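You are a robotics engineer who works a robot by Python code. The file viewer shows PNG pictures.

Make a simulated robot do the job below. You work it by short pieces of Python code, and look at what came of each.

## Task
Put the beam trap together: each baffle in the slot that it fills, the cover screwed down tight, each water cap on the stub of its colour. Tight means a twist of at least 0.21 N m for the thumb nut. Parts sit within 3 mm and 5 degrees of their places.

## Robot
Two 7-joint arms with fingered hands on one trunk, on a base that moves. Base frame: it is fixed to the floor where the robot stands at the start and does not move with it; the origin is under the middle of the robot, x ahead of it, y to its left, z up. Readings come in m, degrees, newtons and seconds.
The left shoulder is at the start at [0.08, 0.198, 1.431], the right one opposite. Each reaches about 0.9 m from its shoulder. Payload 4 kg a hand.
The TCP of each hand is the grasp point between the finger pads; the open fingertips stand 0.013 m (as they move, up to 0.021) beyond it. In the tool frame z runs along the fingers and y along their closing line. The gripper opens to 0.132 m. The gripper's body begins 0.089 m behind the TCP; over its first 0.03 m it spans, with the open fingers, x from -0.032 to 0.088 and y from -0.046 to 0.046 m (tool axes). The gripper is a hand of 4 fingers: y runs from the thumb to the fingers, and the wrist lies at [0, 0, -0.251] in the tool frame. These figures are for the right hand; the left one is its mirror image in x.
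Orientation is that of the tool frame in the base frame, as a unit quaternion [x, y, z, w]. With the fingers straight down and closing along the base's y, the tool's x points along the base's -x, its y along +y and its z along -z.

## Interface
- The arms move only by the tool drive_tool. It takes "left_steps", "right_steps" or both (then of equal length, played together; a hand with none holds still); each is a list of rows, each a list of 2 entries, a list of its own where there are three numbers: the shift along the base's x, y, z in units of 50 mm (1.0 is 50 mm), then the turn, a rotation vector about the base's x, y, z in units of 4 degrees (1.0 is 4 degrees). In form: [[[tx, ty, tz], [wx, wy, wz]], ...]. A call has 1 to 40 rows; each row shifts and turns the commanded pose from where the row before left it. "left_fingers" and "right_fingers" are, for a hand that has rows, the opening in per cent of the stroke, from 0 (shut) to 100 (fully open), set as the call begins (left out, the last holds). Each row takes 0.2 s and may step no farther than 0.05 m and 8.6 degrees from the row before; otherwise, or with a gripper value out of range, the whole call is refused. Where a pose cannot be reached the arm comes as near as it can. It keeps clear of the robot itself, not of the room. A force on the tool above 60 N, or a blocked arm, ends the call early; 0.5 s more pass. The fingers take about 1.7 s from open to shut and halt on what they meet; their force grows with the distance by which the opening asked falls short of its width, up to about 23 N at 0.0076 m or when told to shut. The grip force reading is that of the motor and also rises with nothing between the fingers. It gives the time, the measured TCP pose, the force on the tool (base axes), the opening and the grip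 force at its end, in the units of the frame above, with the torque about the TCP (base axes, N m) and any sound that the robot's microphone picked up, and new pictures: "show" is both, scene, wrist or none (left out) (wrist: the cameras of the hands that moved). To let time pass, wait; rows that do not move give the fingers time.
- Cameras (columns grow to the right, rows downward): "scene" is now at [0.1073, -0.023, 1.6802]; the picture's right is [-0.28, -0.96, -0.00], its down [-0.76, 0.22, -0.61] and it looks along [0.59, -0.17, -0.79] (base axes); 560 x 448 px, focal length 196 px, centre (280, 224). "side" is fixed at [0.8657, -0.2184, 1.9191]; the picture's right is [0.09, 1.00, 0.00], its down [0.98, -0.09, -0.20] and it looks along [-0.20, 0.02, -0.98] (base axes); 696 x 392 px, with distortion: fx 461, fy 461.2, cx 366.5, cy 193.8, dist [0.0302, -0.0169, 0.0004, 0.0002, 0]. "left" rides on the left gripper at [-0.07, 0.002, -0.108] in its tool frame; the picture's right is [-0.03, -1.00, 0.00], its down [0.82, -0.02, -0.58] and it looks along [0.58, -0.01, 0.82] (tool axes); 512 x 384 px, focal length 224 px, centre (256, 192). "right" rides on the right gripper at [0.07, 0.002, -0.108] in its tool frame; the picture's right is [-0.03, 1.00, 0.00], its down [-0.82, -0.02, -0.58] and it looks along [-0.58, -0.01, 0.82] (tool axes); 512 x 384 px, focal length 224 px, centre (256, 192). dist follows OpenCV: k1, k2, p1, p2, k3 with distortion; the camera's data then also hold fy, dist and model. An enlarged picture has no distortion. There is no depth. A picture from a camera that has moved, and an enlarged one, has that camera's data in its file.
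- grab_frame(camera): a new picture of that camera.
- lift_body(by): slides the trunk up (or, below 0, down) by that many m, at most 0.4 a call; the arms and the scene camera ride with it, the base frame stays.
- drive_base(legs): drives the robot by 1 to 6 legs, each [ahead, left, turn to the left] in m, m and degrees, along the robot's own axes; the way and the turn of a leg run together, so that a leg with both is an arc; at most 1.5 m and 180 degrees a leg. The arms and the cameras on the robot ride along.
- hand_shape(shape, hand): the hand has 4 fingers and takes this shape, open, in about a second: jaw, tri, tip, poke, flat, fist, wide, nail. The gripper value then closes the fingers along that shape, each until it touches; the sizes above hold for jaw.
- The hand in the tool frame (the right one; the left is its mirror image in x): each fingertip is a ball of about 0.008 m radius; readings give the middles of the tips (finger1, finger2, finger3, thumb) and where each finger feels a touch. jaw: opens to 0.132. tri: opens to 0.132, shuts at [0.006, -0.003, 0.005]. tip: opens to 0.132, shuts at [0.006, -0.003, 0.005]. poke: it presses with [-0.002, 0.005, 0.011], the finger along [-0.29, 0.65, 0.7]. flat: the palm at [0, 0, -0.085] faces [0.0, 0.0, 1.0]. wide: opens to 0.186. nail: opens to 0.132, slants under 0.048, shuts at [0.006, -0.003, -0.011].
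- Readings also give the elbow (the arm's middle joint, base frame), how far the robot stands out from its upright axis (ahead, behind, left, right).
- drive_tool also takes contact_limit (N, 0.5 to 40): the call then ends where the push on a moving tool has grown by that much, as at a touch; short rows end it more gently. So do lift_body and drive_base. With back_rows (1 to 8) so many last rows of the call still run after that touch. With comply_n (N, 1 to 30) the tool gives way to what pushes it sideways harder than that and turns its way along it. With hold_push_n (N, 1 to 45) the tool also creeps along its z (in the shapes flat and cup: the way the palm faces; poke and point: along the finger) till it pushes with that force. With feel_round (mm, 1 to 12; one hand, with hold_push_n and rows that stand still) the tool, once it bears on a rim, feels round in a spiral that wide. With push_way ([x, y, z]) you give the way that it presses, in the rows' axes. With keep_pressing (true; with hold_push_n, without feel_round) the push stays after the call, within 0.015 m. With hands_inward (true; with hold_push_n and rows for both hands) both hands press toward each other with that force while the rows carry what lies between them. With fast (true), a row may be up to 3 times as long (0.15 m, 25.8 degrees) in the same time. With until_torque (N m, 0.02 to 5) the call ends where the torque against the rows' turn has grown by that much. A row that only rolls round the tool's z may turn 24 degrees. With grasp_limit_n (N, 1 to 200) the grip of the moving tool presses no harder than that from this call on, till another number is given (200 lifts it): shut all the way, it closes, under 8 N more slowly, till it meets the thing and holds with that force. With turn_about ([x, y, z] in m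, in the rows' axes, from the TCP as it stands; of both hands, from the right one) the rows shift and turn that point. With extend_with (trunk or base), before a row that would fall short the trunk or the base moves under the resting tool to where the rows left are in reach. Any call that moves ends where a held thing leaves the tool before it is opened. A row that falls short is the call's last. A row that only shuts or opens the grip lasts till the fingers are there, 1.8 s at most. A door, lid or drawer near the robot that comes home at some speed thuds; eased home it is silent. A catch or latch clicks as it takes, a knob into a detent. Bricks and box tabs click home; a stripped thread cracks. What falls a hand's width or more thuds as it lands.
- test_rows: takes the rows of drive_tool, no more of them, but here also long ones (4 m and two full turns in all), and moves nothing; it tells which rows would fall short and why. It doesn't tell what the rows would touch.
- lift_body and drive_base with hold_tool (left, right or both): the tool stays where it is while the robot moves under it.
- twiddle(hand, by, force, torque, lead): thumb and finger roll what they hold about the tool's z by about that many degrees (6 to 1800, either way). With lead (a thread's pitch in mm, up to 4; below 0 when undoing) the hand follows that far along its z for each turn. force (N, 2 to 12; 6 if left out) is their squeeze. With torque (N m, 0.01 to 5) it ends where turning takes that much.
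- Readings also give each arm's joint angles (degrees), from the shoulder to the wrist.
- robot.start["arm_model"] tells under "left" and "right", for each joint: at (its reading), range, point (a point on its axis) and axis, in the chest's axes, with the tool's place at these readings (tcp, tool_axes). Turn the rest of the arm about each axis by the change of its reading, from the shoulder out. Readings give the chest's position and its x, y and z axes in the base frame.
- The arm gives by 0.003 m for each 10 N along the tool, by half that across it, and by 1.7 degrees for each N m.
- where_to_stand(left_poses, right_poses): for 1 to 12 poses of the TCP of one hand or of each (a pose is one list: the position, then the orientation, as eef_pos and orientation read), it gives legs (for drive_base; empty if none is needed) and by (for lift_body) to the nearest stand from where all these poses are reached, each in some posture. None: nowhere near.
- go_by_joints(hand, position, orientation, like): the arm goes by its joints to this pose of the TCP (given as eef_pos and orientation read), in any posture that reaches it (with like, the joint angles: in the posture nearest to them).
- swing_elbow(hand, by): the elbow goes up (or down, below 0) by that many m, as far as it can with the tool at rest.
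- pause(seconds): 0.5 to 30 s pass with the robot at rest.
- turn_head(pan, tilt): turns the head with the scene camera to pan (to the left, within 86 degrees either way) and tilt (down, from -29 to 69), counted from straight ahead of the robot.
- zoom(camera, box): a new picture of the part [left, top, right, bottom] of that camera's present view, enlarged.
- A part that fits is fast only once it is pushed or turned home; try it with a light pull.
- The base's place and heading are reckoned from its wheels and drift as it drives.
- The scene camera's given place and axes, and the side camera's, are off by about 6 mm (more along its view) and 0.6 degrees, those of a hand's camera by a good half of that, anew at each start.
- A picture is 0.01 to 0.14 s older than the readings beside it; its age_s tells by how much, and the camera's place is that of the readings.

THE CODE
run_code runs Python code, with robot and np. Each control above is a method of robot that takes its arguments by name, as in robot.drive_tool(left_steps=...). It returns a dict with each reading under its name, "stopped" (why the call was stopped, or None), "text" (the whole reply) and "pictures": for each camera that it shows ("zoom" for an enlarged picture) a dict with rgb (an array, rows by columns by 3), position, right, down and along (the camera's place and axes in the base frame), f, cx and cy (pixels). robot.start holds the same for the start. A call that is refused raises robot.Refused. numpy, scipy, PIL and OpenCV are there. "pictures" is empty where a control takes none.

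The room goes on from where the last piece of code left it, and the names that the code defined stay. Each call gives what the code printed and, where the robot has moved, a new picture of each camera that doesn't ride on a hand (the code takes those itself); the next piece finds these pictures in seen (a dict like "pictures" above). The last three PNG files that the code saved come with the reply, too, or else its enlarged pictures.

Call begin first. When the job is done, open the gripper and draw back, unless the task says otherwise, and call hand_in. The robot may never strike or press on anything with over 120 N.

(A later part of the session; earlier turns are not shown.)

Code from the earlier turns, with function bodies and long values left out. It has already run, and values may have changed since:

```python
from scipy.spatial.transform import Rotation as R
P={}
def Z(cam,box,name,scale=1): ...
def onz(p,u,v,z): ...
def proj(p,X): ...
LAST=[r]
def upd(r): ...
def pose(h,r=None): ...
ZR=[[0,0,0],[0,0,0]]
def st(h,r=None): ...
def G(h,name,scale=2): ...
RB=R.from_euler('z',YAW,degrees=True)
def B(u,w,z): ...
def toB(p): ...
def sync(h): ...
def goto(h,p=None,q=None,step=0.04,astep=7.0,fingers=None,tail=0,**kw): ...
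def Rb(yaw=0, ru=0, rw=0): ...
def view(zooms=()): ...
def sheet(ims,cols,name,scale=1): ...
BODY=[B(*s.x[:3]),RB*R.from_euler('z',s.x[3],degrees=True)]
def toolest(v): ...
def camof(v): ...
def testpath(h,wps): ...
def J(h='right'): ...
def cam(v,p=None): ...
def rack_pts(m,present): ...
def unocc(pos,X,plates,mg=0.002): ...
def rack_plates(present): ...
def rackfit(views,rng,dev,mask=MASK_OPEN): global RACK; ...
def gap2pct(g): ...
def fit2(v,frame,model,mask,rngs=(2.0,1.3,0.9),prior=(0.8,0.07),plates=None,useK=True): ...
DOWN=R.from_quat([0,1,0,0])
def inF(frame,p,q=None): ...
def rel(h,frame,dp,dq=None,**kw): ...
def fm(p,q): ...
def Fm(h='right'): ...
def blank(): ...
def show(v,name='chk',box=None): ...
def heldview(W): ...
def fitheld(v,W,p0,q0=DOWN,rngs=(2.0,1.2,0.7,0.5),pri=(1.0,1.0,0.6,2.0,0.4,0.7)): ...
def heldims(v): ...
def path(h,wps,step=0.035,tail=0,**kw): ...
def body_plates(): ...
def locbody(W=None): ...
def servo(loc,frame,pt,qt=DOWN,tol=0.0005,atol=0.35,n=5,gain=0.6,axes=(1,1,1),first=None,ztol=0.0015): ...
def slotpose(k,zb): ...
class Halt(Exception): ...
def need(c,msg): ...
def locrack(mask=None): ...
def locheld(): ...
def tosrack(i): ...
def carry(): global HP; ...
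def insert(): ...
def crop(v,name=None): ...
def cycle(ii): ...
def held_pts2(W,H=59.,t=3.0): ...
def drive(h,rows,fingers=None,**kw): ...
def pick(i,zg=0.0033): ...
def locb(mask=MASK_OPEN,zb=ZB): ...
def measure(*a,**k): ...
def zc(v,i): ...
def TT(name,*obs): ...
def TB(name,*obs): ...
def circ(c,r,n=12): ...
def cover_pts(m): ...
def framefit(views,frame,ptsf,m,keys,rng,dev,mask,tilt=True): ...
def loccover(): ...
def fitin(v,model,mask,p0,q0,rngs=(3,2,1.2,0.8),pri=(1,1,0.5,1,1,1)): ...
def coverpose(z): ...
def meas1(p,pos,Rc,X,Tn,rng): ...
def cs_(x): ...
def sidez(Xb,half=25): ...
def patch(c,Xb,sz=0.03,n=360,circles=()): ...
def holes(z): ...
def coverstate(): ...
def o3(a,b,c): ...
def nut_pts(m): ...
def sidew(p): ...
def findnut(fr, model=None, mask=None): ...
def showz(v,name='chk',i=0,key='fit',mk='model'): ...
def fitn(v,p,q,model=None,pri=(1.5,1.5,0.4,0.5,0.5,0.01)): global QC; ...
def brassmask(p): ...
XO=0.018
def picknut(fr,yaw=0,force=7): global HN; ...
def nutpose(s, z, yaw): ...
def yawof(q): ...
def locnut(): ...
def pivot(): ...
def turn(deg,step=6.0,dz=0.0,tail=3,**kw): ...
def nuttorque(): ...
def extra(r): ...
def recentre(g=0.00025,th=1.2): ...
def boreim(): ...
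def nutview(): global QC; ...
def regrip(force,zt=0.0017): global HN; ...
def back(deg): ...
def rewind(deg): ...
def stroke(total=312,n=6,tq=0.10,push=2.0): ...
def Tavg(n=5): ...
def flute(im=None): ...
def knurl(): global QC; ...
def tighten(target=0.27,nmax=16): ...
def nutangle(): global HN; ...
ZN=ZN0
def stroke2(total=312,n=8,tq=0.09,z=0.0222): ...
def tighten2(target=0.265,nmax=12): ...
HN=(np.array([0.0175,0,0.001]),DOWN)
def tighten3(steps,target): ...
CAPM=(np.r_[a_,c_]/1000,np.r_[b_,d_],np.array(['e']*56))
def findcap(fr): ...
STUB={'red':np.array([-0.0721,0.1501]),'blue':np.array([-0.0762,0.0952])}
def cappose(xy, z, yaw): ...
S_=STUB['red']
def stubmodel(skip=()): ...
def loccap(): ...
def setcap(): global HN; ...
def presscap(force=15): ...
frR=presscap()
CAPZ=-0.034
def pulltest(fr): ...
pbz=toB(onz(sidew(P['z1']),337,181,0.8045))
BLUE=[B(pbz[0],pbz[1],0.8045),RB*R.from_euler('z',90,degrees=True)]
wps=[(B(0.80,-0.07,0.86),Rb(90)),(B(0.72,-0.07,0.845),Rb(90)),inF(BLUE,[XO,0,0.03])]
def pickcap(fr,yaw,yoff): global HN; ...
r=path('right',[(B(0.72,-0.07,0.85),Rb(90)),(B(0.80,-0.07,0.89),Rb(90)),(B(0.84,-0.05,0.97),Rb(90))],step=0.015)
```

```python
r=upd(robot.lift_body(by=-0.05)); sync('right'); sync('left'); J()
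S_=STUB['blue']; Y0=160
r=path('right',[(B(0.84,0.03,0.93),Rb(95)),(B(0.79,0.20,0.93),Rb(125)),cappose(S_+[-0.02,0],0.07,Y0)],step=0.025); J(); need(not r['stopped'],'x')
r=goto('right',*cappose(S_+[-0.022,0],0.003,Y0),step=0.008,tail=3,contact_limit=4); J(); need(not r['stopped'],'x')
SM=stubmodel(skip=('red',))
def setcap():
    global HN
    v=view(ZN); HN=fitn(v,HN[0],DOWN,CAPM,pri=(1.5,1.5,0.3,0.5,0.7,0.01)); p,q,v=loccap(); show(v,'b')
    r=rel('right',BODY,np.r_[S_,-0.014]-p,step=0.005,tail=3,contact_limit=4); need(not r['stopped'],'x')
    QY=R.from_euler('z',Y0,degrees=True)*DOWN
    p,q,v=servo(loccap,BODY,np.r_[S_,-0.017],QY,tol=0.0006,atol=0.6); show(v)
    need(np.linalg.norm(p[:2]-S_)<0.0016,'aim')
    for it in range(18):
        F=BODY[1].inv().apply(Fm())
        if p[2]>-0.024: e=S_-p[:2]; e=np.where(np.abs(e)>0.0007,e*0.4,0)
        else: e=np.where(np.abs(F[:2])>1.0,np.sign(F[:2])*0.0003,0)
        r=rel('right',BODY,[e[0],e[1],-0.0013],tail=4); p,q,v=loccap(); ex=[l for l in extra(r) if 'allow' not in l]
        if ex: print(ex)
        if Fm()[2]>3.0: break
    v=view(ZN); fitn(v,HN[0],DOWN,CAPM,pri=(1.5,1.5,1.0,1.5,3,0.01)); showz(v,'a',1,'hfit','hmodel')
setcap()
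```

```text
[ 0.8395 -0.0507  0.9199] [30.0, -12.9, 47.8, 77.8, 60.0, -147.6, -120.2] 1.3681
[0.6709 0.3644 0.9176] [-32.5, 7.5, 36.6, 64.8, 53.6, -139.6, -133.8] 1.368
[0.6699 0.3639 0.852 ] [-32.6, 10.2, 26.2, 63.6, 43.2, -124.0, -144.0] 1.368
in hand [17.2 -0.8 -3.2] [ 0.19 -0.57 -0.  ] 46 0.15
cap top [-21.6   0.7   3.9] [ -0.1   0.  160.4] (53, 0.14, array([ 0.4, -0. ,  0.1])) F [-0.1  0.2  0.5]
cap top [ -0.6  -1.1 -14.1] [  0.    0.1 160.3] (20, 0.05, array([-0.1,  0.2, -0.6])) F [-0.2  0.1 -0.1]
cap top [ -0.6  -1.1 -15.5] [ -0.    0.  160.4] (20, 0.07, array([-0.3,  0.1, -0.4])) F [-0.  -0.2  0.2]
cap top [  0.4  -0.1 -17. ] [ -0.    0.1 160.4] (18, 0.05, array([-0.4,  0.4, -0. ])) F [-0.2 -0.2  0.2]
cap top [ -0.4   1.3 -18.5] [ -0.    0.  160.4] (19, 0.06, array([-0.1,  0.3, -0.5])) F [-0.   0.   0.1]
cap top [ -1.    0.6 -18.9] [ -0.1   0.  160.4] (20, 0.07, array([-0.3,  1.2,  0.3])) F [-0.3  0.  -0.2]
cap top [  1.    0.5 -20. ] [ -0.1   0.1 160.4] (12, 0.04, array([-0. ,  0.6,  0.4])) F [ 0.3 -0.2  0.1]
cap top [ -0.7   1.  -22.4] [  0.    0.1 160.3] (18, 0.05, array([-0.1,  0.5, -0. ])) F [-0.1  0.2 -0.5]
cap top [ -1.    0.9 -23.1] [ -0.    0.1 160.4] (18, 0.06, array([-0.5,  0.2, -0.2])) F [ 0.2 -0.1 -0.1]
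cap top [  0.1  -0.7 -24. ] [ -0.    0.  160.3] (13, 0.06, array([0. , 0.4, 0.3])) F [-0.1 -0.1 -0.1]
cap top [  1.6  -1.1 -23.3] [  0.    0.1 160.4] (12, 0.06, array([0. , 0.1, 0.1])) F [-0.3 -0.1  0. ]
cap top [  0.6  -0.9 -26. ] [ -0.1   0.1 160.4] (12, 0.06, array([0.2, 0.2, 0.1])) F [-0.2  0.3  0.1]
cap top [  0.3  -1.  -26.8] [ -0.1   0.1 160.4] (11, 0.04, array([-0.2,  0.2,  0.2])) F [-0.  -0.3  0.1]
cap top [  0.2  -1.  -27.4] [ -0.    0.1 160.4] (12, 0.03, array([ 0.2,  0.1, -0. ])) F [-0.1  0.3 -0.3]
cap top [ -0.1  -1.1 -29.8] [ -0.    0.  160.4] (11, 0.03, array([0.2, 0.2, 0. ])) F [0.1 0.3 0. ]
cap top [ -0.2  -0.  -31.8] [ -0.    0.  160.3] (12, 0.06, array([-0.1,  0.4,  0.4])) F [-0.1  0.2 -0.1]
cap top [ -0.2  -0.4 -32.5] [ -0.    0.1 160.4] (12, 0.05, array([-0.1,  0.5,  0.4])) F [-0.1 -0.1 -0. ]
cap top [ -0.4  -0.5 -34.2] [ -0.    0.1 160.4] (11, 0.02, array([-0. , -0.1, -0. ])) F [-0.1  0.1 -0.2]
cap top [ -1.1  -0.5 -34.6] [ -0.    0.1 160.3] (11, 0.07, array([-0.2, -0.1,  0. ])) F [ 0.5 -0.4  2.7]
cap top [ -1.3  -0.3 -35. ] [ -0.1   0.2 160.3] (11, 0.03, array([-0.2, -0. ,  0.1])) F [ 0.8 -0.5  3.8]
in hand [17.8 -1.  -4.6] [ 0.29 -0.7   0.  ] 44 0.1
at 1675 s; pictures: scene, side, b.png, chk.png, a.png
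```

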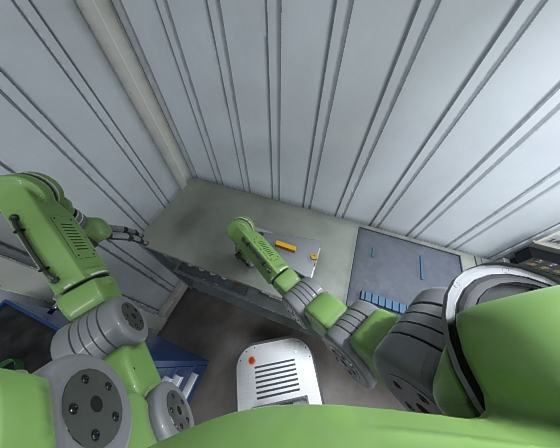

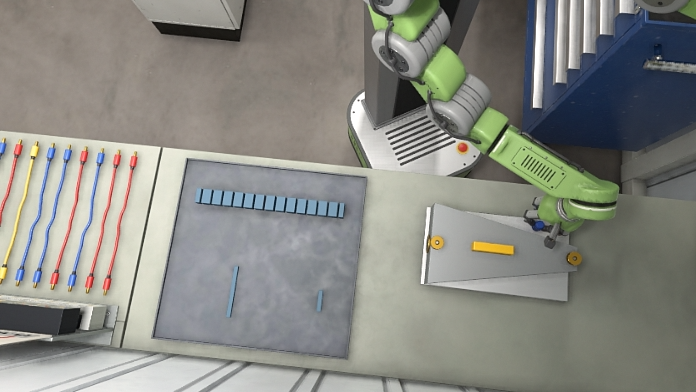

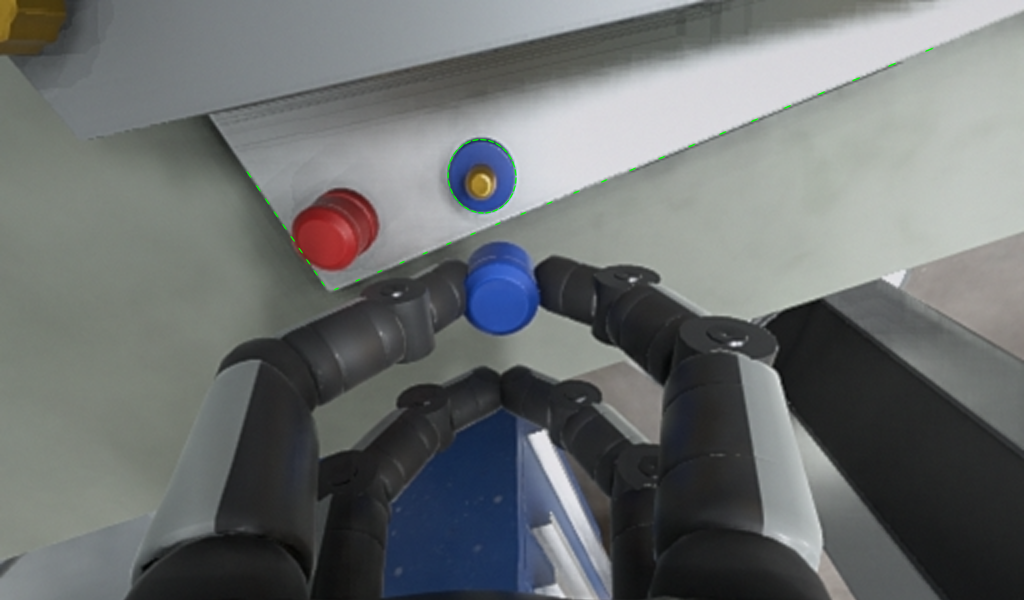

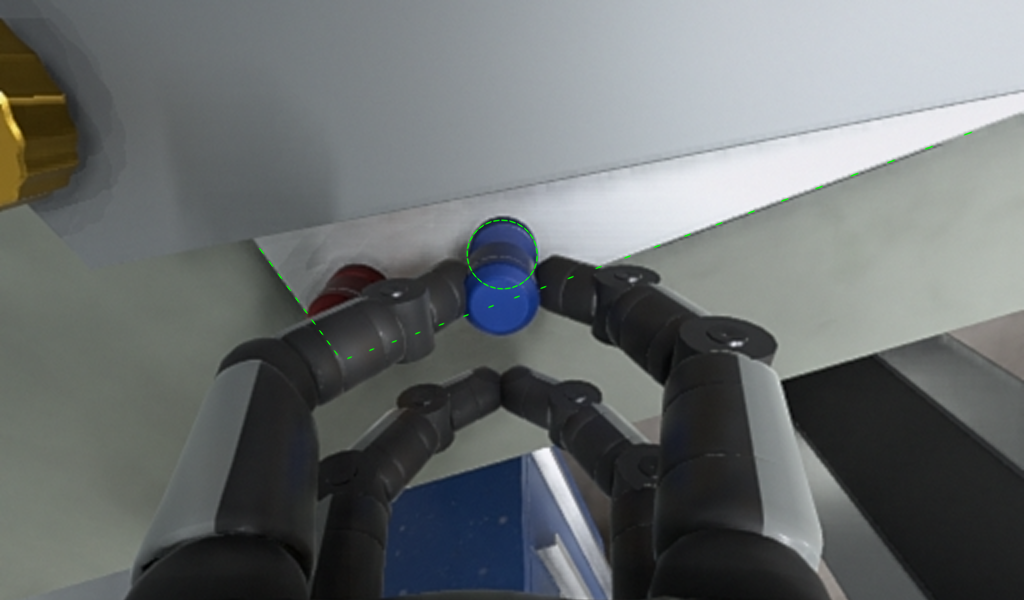

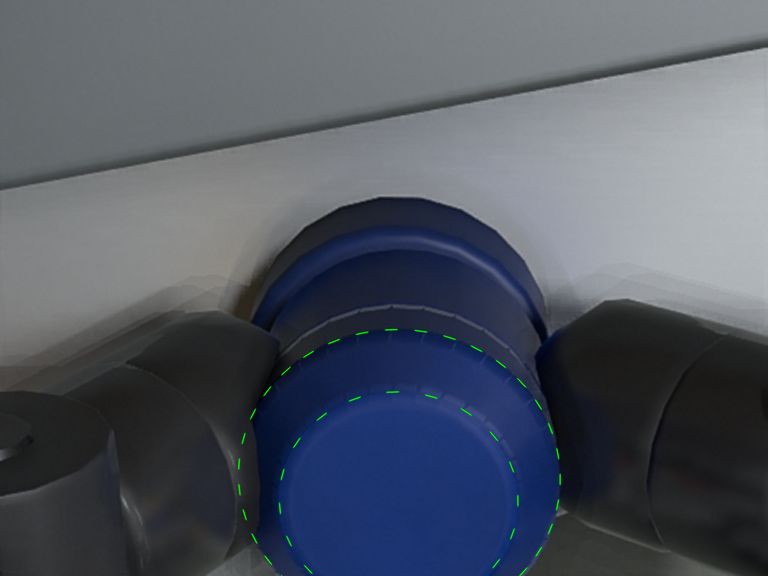

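```python
def presscap(force=15):
    drive('right',[ZR]*3,fingers=gap2pct(29)); rel('right',BODY,[0,0,0.027],step=0.005,tail=3)
    fr=[BODY[0]+BODY[1].apply(np.r_[S_,CAPZ]),BODY[1]*R.from_euler('z',Y0,degrees=True)]
    p,q,v=findcap(fr); a=robot.zoom(camera='right',box=[208,90,294,154])['pictures']['zoom']['rgb']
    drive('right',[ZR]*2,fingers=0,grasp_limit_n=200)
    r=rel('right',fr,np.array([XO,0,0.018])-p,step=0.003,tail=4,contact_limit=3)
    for it in range(14):
        r=rel('right',fr,[0,0,-0.001],tail=4); pt=fr[1].inv().apply(pose('right')[0]-fr[0]); ex=[l for l in extra(r) if 'allow' not in l]
        print(np.round(pt*1000,1),np.round(Fm(),1),ex)
        if Fm()[2]>force: break
    rel('right',fr,[0,0,0.012],step=0.004); drive('right',[ZR]*2,fingers=gap2pct(29))
    goto('right',*inF(fr,p),tail=3); p,q,v=findcap(fr); b=robot.zoom(camera='right',box=[208,90,294,154])['pictures']['zoom']['rgb']
    sheet([a,b],2,'b',1.2); return fr
frB=presscap(); pulltest(frB)
```

```text
nut [706.2 354.4 817.6] tool [17.7 -0.8 19.7] [-0.02  0.1   0.41] 56 0.12 F [ 0.08  0.12 -0.03]
[16.9 -2.7 17.1] [-0.  -0.4  0.2] []
[16.9 -2.7 16.9] [0.2 0.  1.7] []
[16.9 -2.7 16.8] [ 0.  -0.4  4. ] []
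[16.9 -2.7 16.6] [-0.5 -1.   6.1] []
[16.9 -2.7 16.6] [-0.5 -1.3  5.8] []
[17.2 -2.7 16.1] [-1.7 -2.  10.3] []
[17.3 -2.9 16.1] [-1.4 -4.2 11.4] []
[17.3 -2.9 16.1] [-1.8 -4.8 13.5] []
[17.2 -3.  16. ] [-4.8 -4.  15.5] []
nut [706.5 355.5 817.6] tool [19.4  0.4 21.3] [-0.07  0.09  0.37] 56 0.22 F [0.03 0.39 0.1 ]
nut [706.5 355.5 817.6] tool [19.4  0.4 21.3] [-0.07  0.09  0.37] 56 0.18 F [0.03 0.39 0.1 ]
nut [707.4 355.2 817.6] tool [19.4  0.1 14.8] [-0.1   0.11  0.38] 56 0.12 F [ 0.11  0.26 -0.24]
nut [706.3 355.1 817.6] tool [18.3  0.3 15.1] [-0.03  0.08  0.37] 56 0.12 F [-0.38 -0.28  0.24]
[0.39 0.8  0.12] [[0.0194, 0.0092, 0.0039], None, None, [0.0172, -0.0116, 0.0048]]
0.8158 [-0.45  0.33 -2.2 ]
0.8155 [-0.38  0.29  0.03] []
0.8149 [ 0.25  0.23 -0.25] []
0.8144 [ 0.45 -0.11  0.77] []
0.816 [ 0.65 -0.07  1.73] []
0.8156 [0.34 1.08 3.13] []
at 1713 s; pictures: scene, side, b.png, a.png
```

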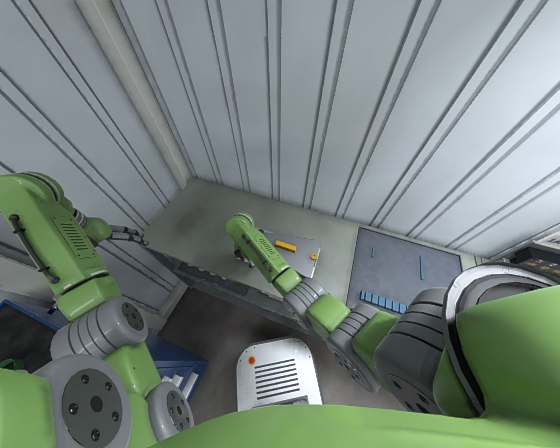

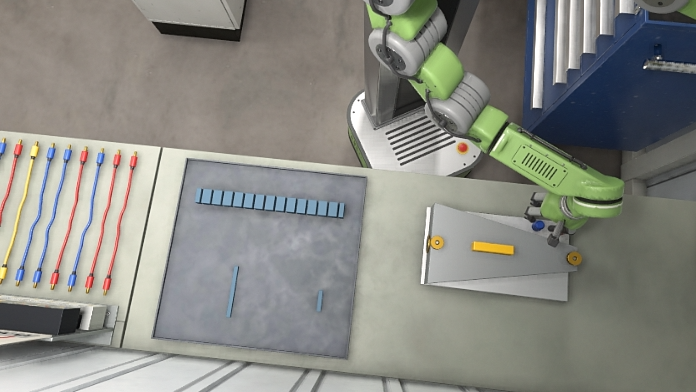

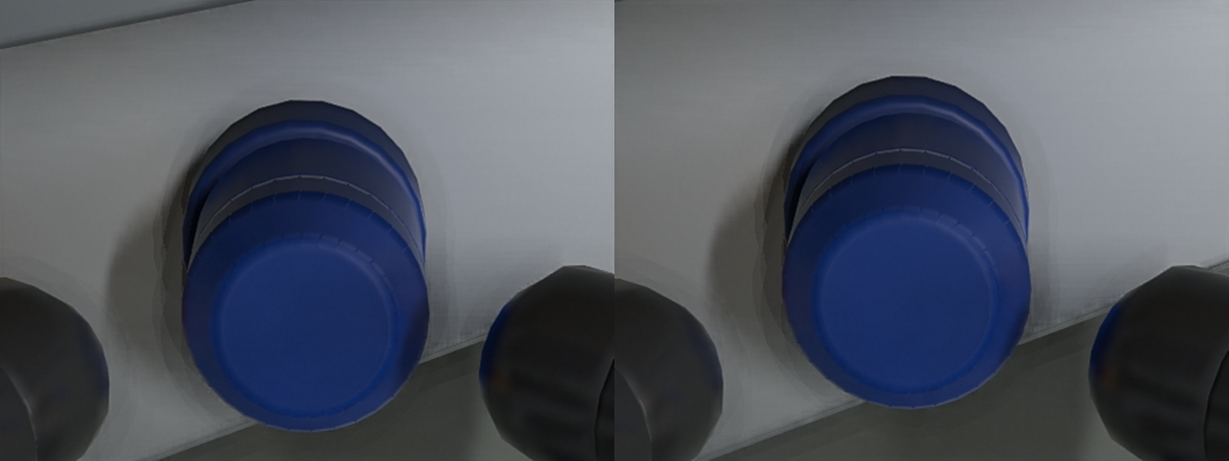

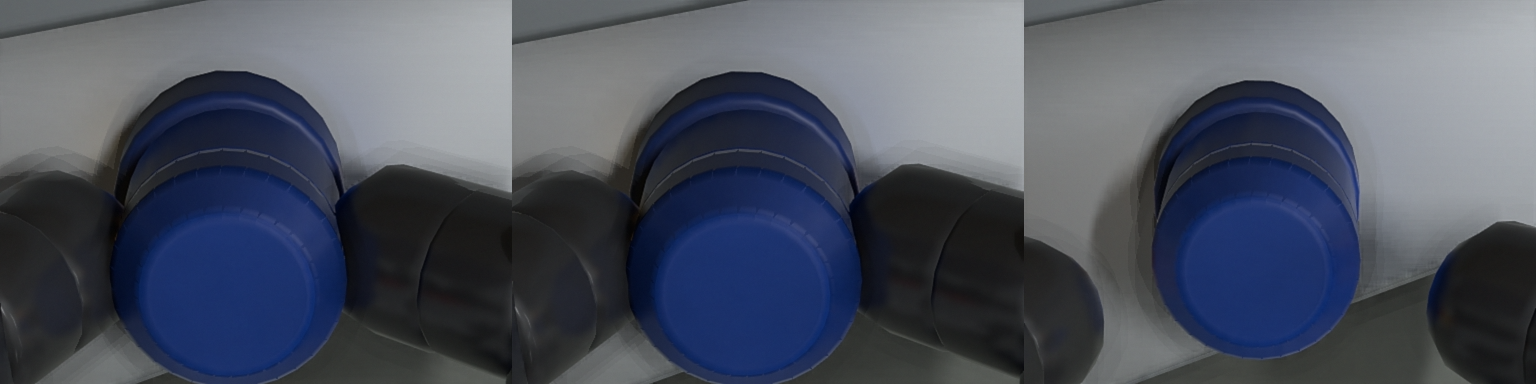

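```python
sync('right'); rel('right',BODY,[-0.005,0,0.09],step=0.015)
r=goto('right',B(0.66,0.38,0.93),Rb(80)); r=goto('right',B(0.64,0.385,0.92),Rb(0)); J()
print(testpath('right',[(B(0.64,0.385,0.85),Rb(0,0,-25))]))
r=goto('right',B(0.64,0.385,0.85),Rb(0,0,-25),fingers=100,step=0.015,tail=3); J()
v=view([]); c=cam(v); ims=[]
for k in ('red','blue'):
    uv=proj(c,inF(BODY,np.r_[STUB[k],-0.047])[0]); z=robot.zoom(camera='right',box=[int(uv[0]-42),int(uv[1]-32),int(uv[0]+43),int(uv[1]+32)])['pictures']['zoom']; ims.append(z['rgb']); P['fin'+k]=z
sheet(ims,2,'a',1.4); G('right','b',2);
```

```text
[0.6406 0.3861 0.9214] [-37.0, -0.1, 61.5, 39.5, 44.4, -125.7, 21.3] 1.3674
every row is in reach
right 
[0.6399 0.3846 0.8515] [-49.9, -3.7, 48.7, 46.9, 8.7, -105.5, 23.4] 1.3674
at 1724 s; pictures: scene, side, a.png, b.png
```

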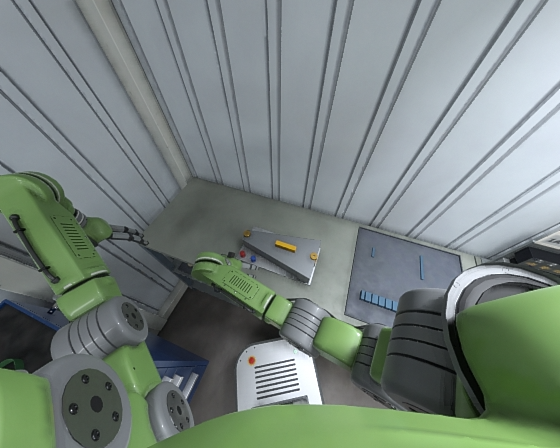

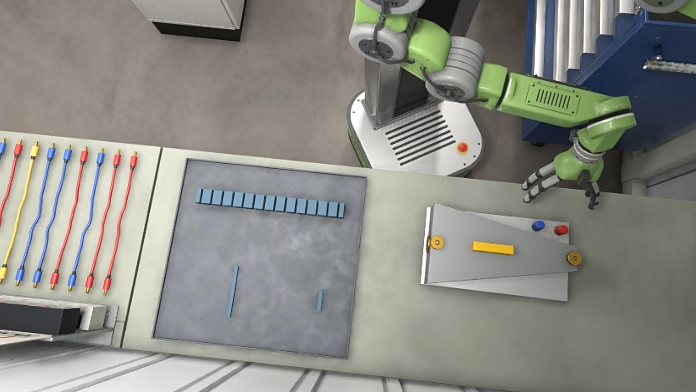

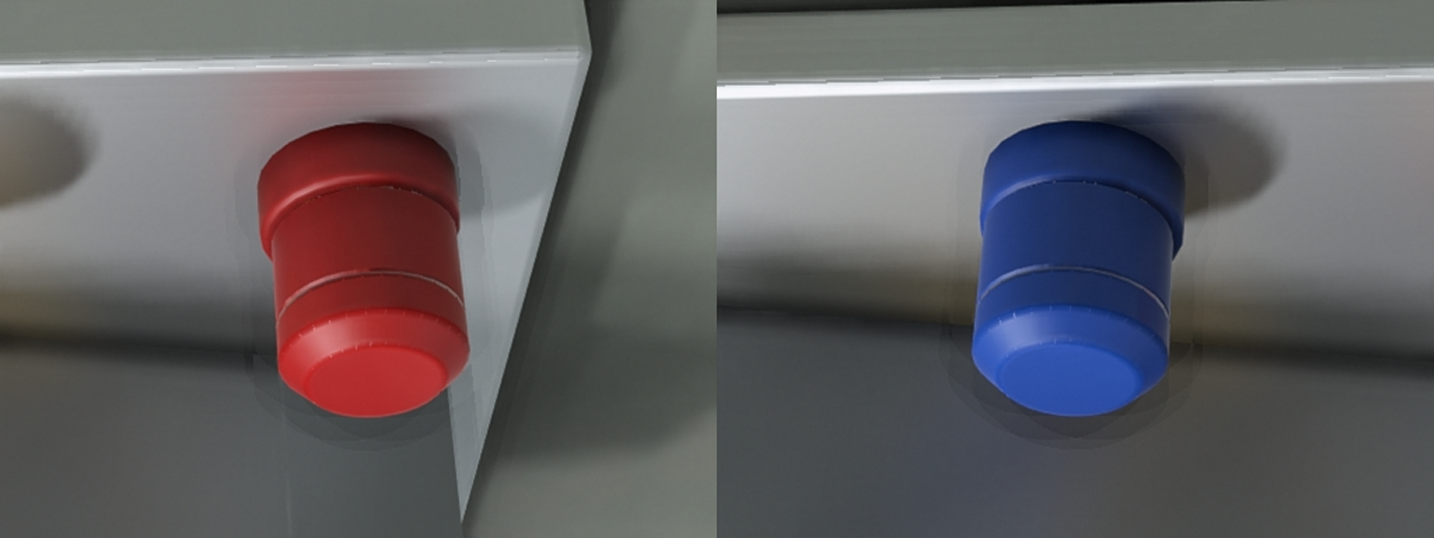

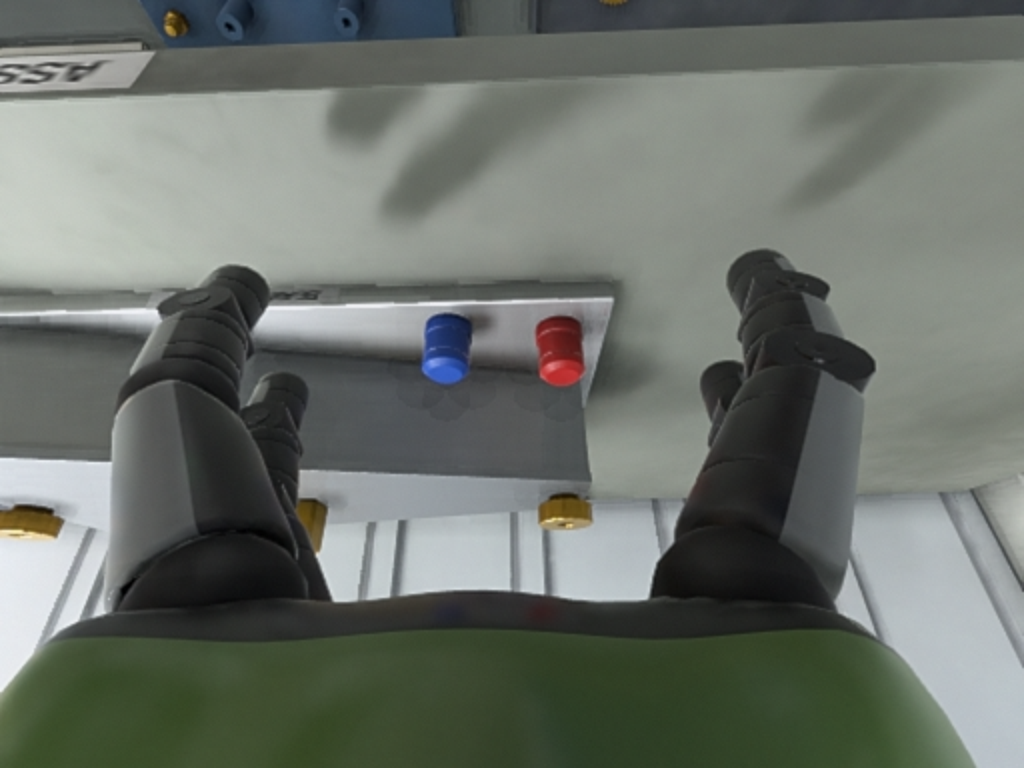

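```python
sync('right')
print(testpath('right',[(B(0.62,0.385,0.93),Rb(0,0,-15))]))
```

```text
every row is in reach
right
at 1724 s; pictures: scene, side
```

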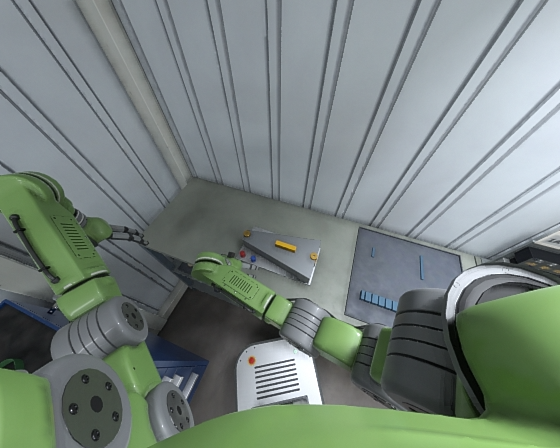

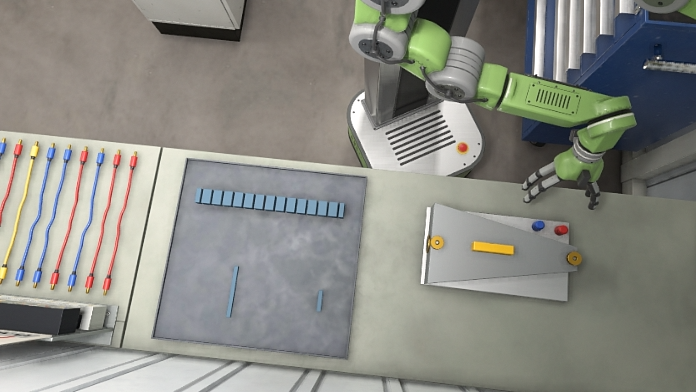

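```python
r=goto('right',B(0.62,0.385,0.93),Rb(0,0,-15))
print(st('right'))
print(testpath('right',[(B(0.61,0.385,0.99),Rb(0,0,-15))]))
```

```text
right t 1725.1 p [0.6815 0.2585 0.928 ] rpy [ -0.08 -14.9  -10.87] F [-0.2, -0.9, -0.1] M [-0.02, -0.01, 0.01] gap 0.1309 gf 0.0 stop None
None
every row is in reach
right
at 1725 s; pictures: scene, side
```

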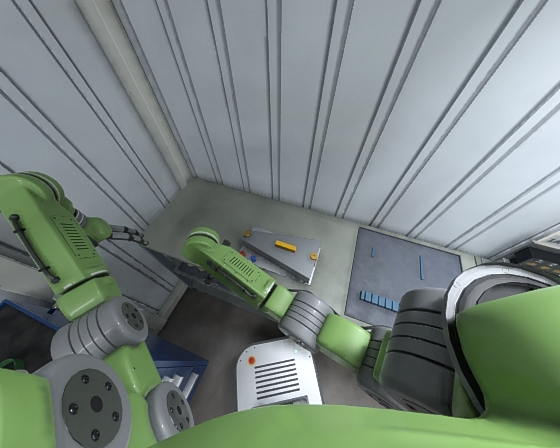

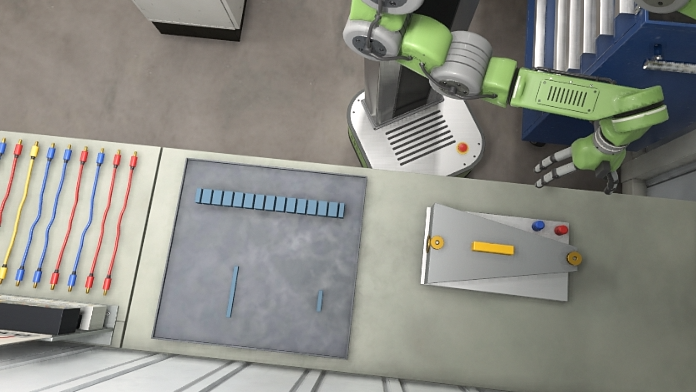

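```python
r=goto('right',B(0.61,0.385,0.99),Rb(0,0,-15))
robot.pause(seconds=2)
st('right'); st('left')
Z('side',[410,190,600,310],'z1',1.5)
Z('side',[140,140,380,370],'z2',1.5)
```

```text
right t 1726.0 p [0.6731 0.2577 0.9908] rpy [ -0.07 -15.01 -10.87] F [0.1, 0.3, -0.6] M [0.0, 0.02, -0.03] gap 0.1309 gf 0.0 stop None
left t 1726.0 p [0.5938 0.5528 1.0843] rpy [-0.2   0.36 53.74] F [-0.1, -0.1, -0.1] M [0.02, 0.02, 0.0] gap 0.1319 gf 0.1 stop None
at 1728 s; pictures: scene, side, z1.png, z2.png
```

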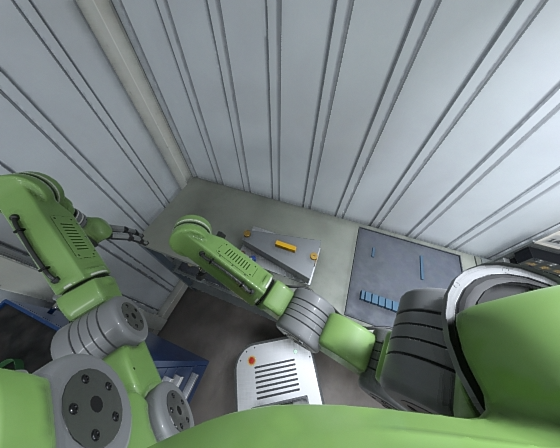

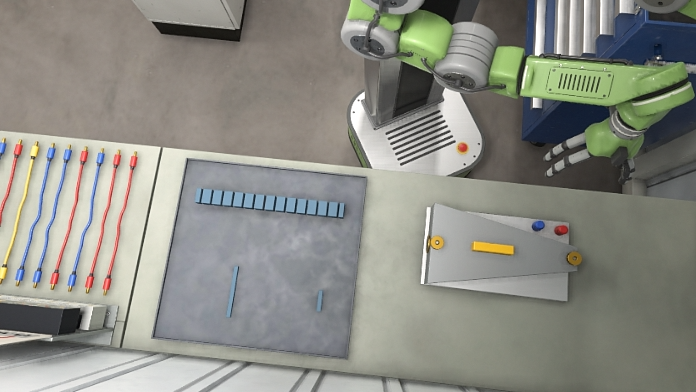

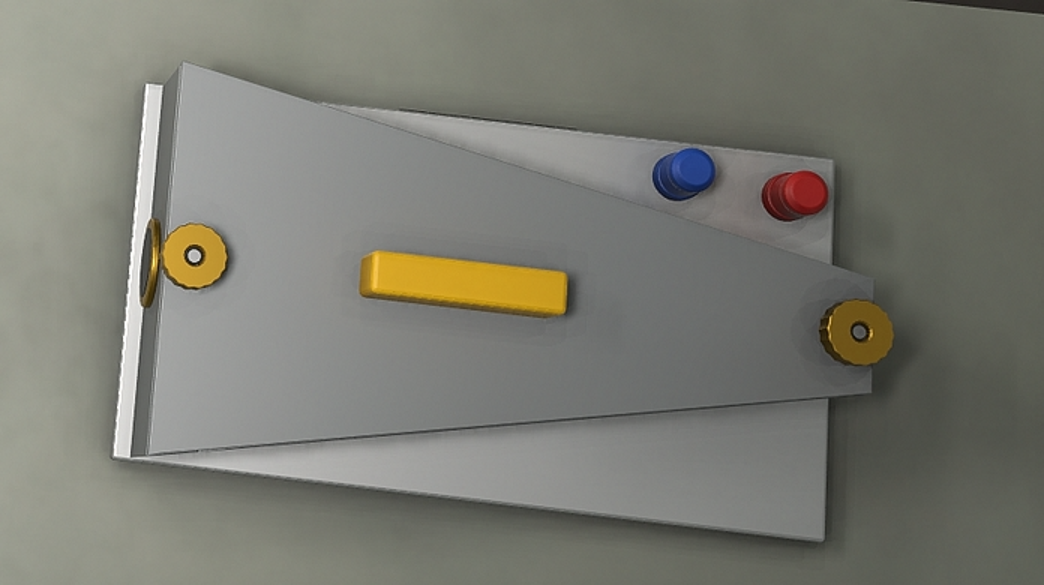

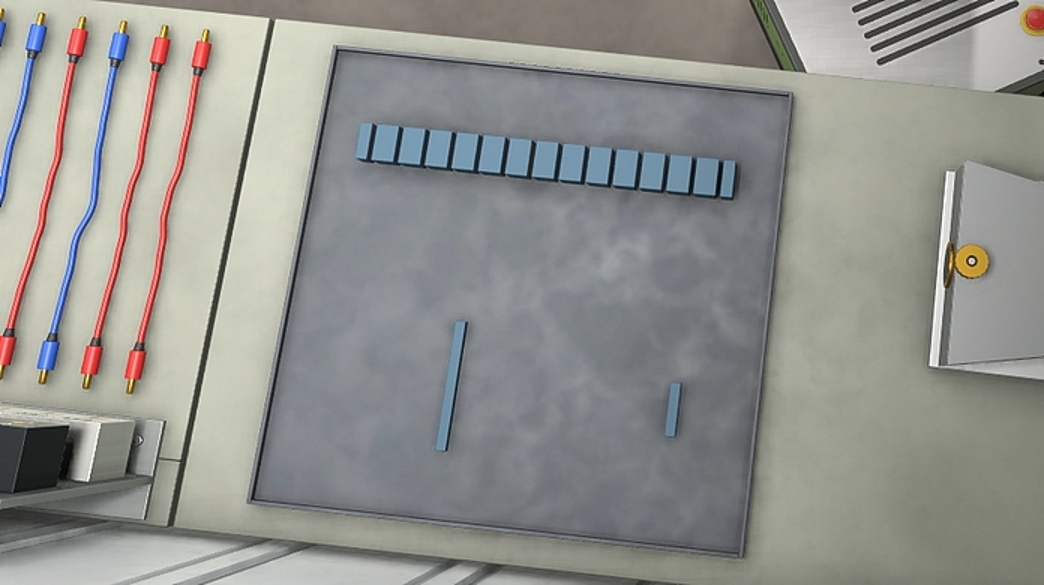

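Request:
hand_in()

```text
Handed in.
```

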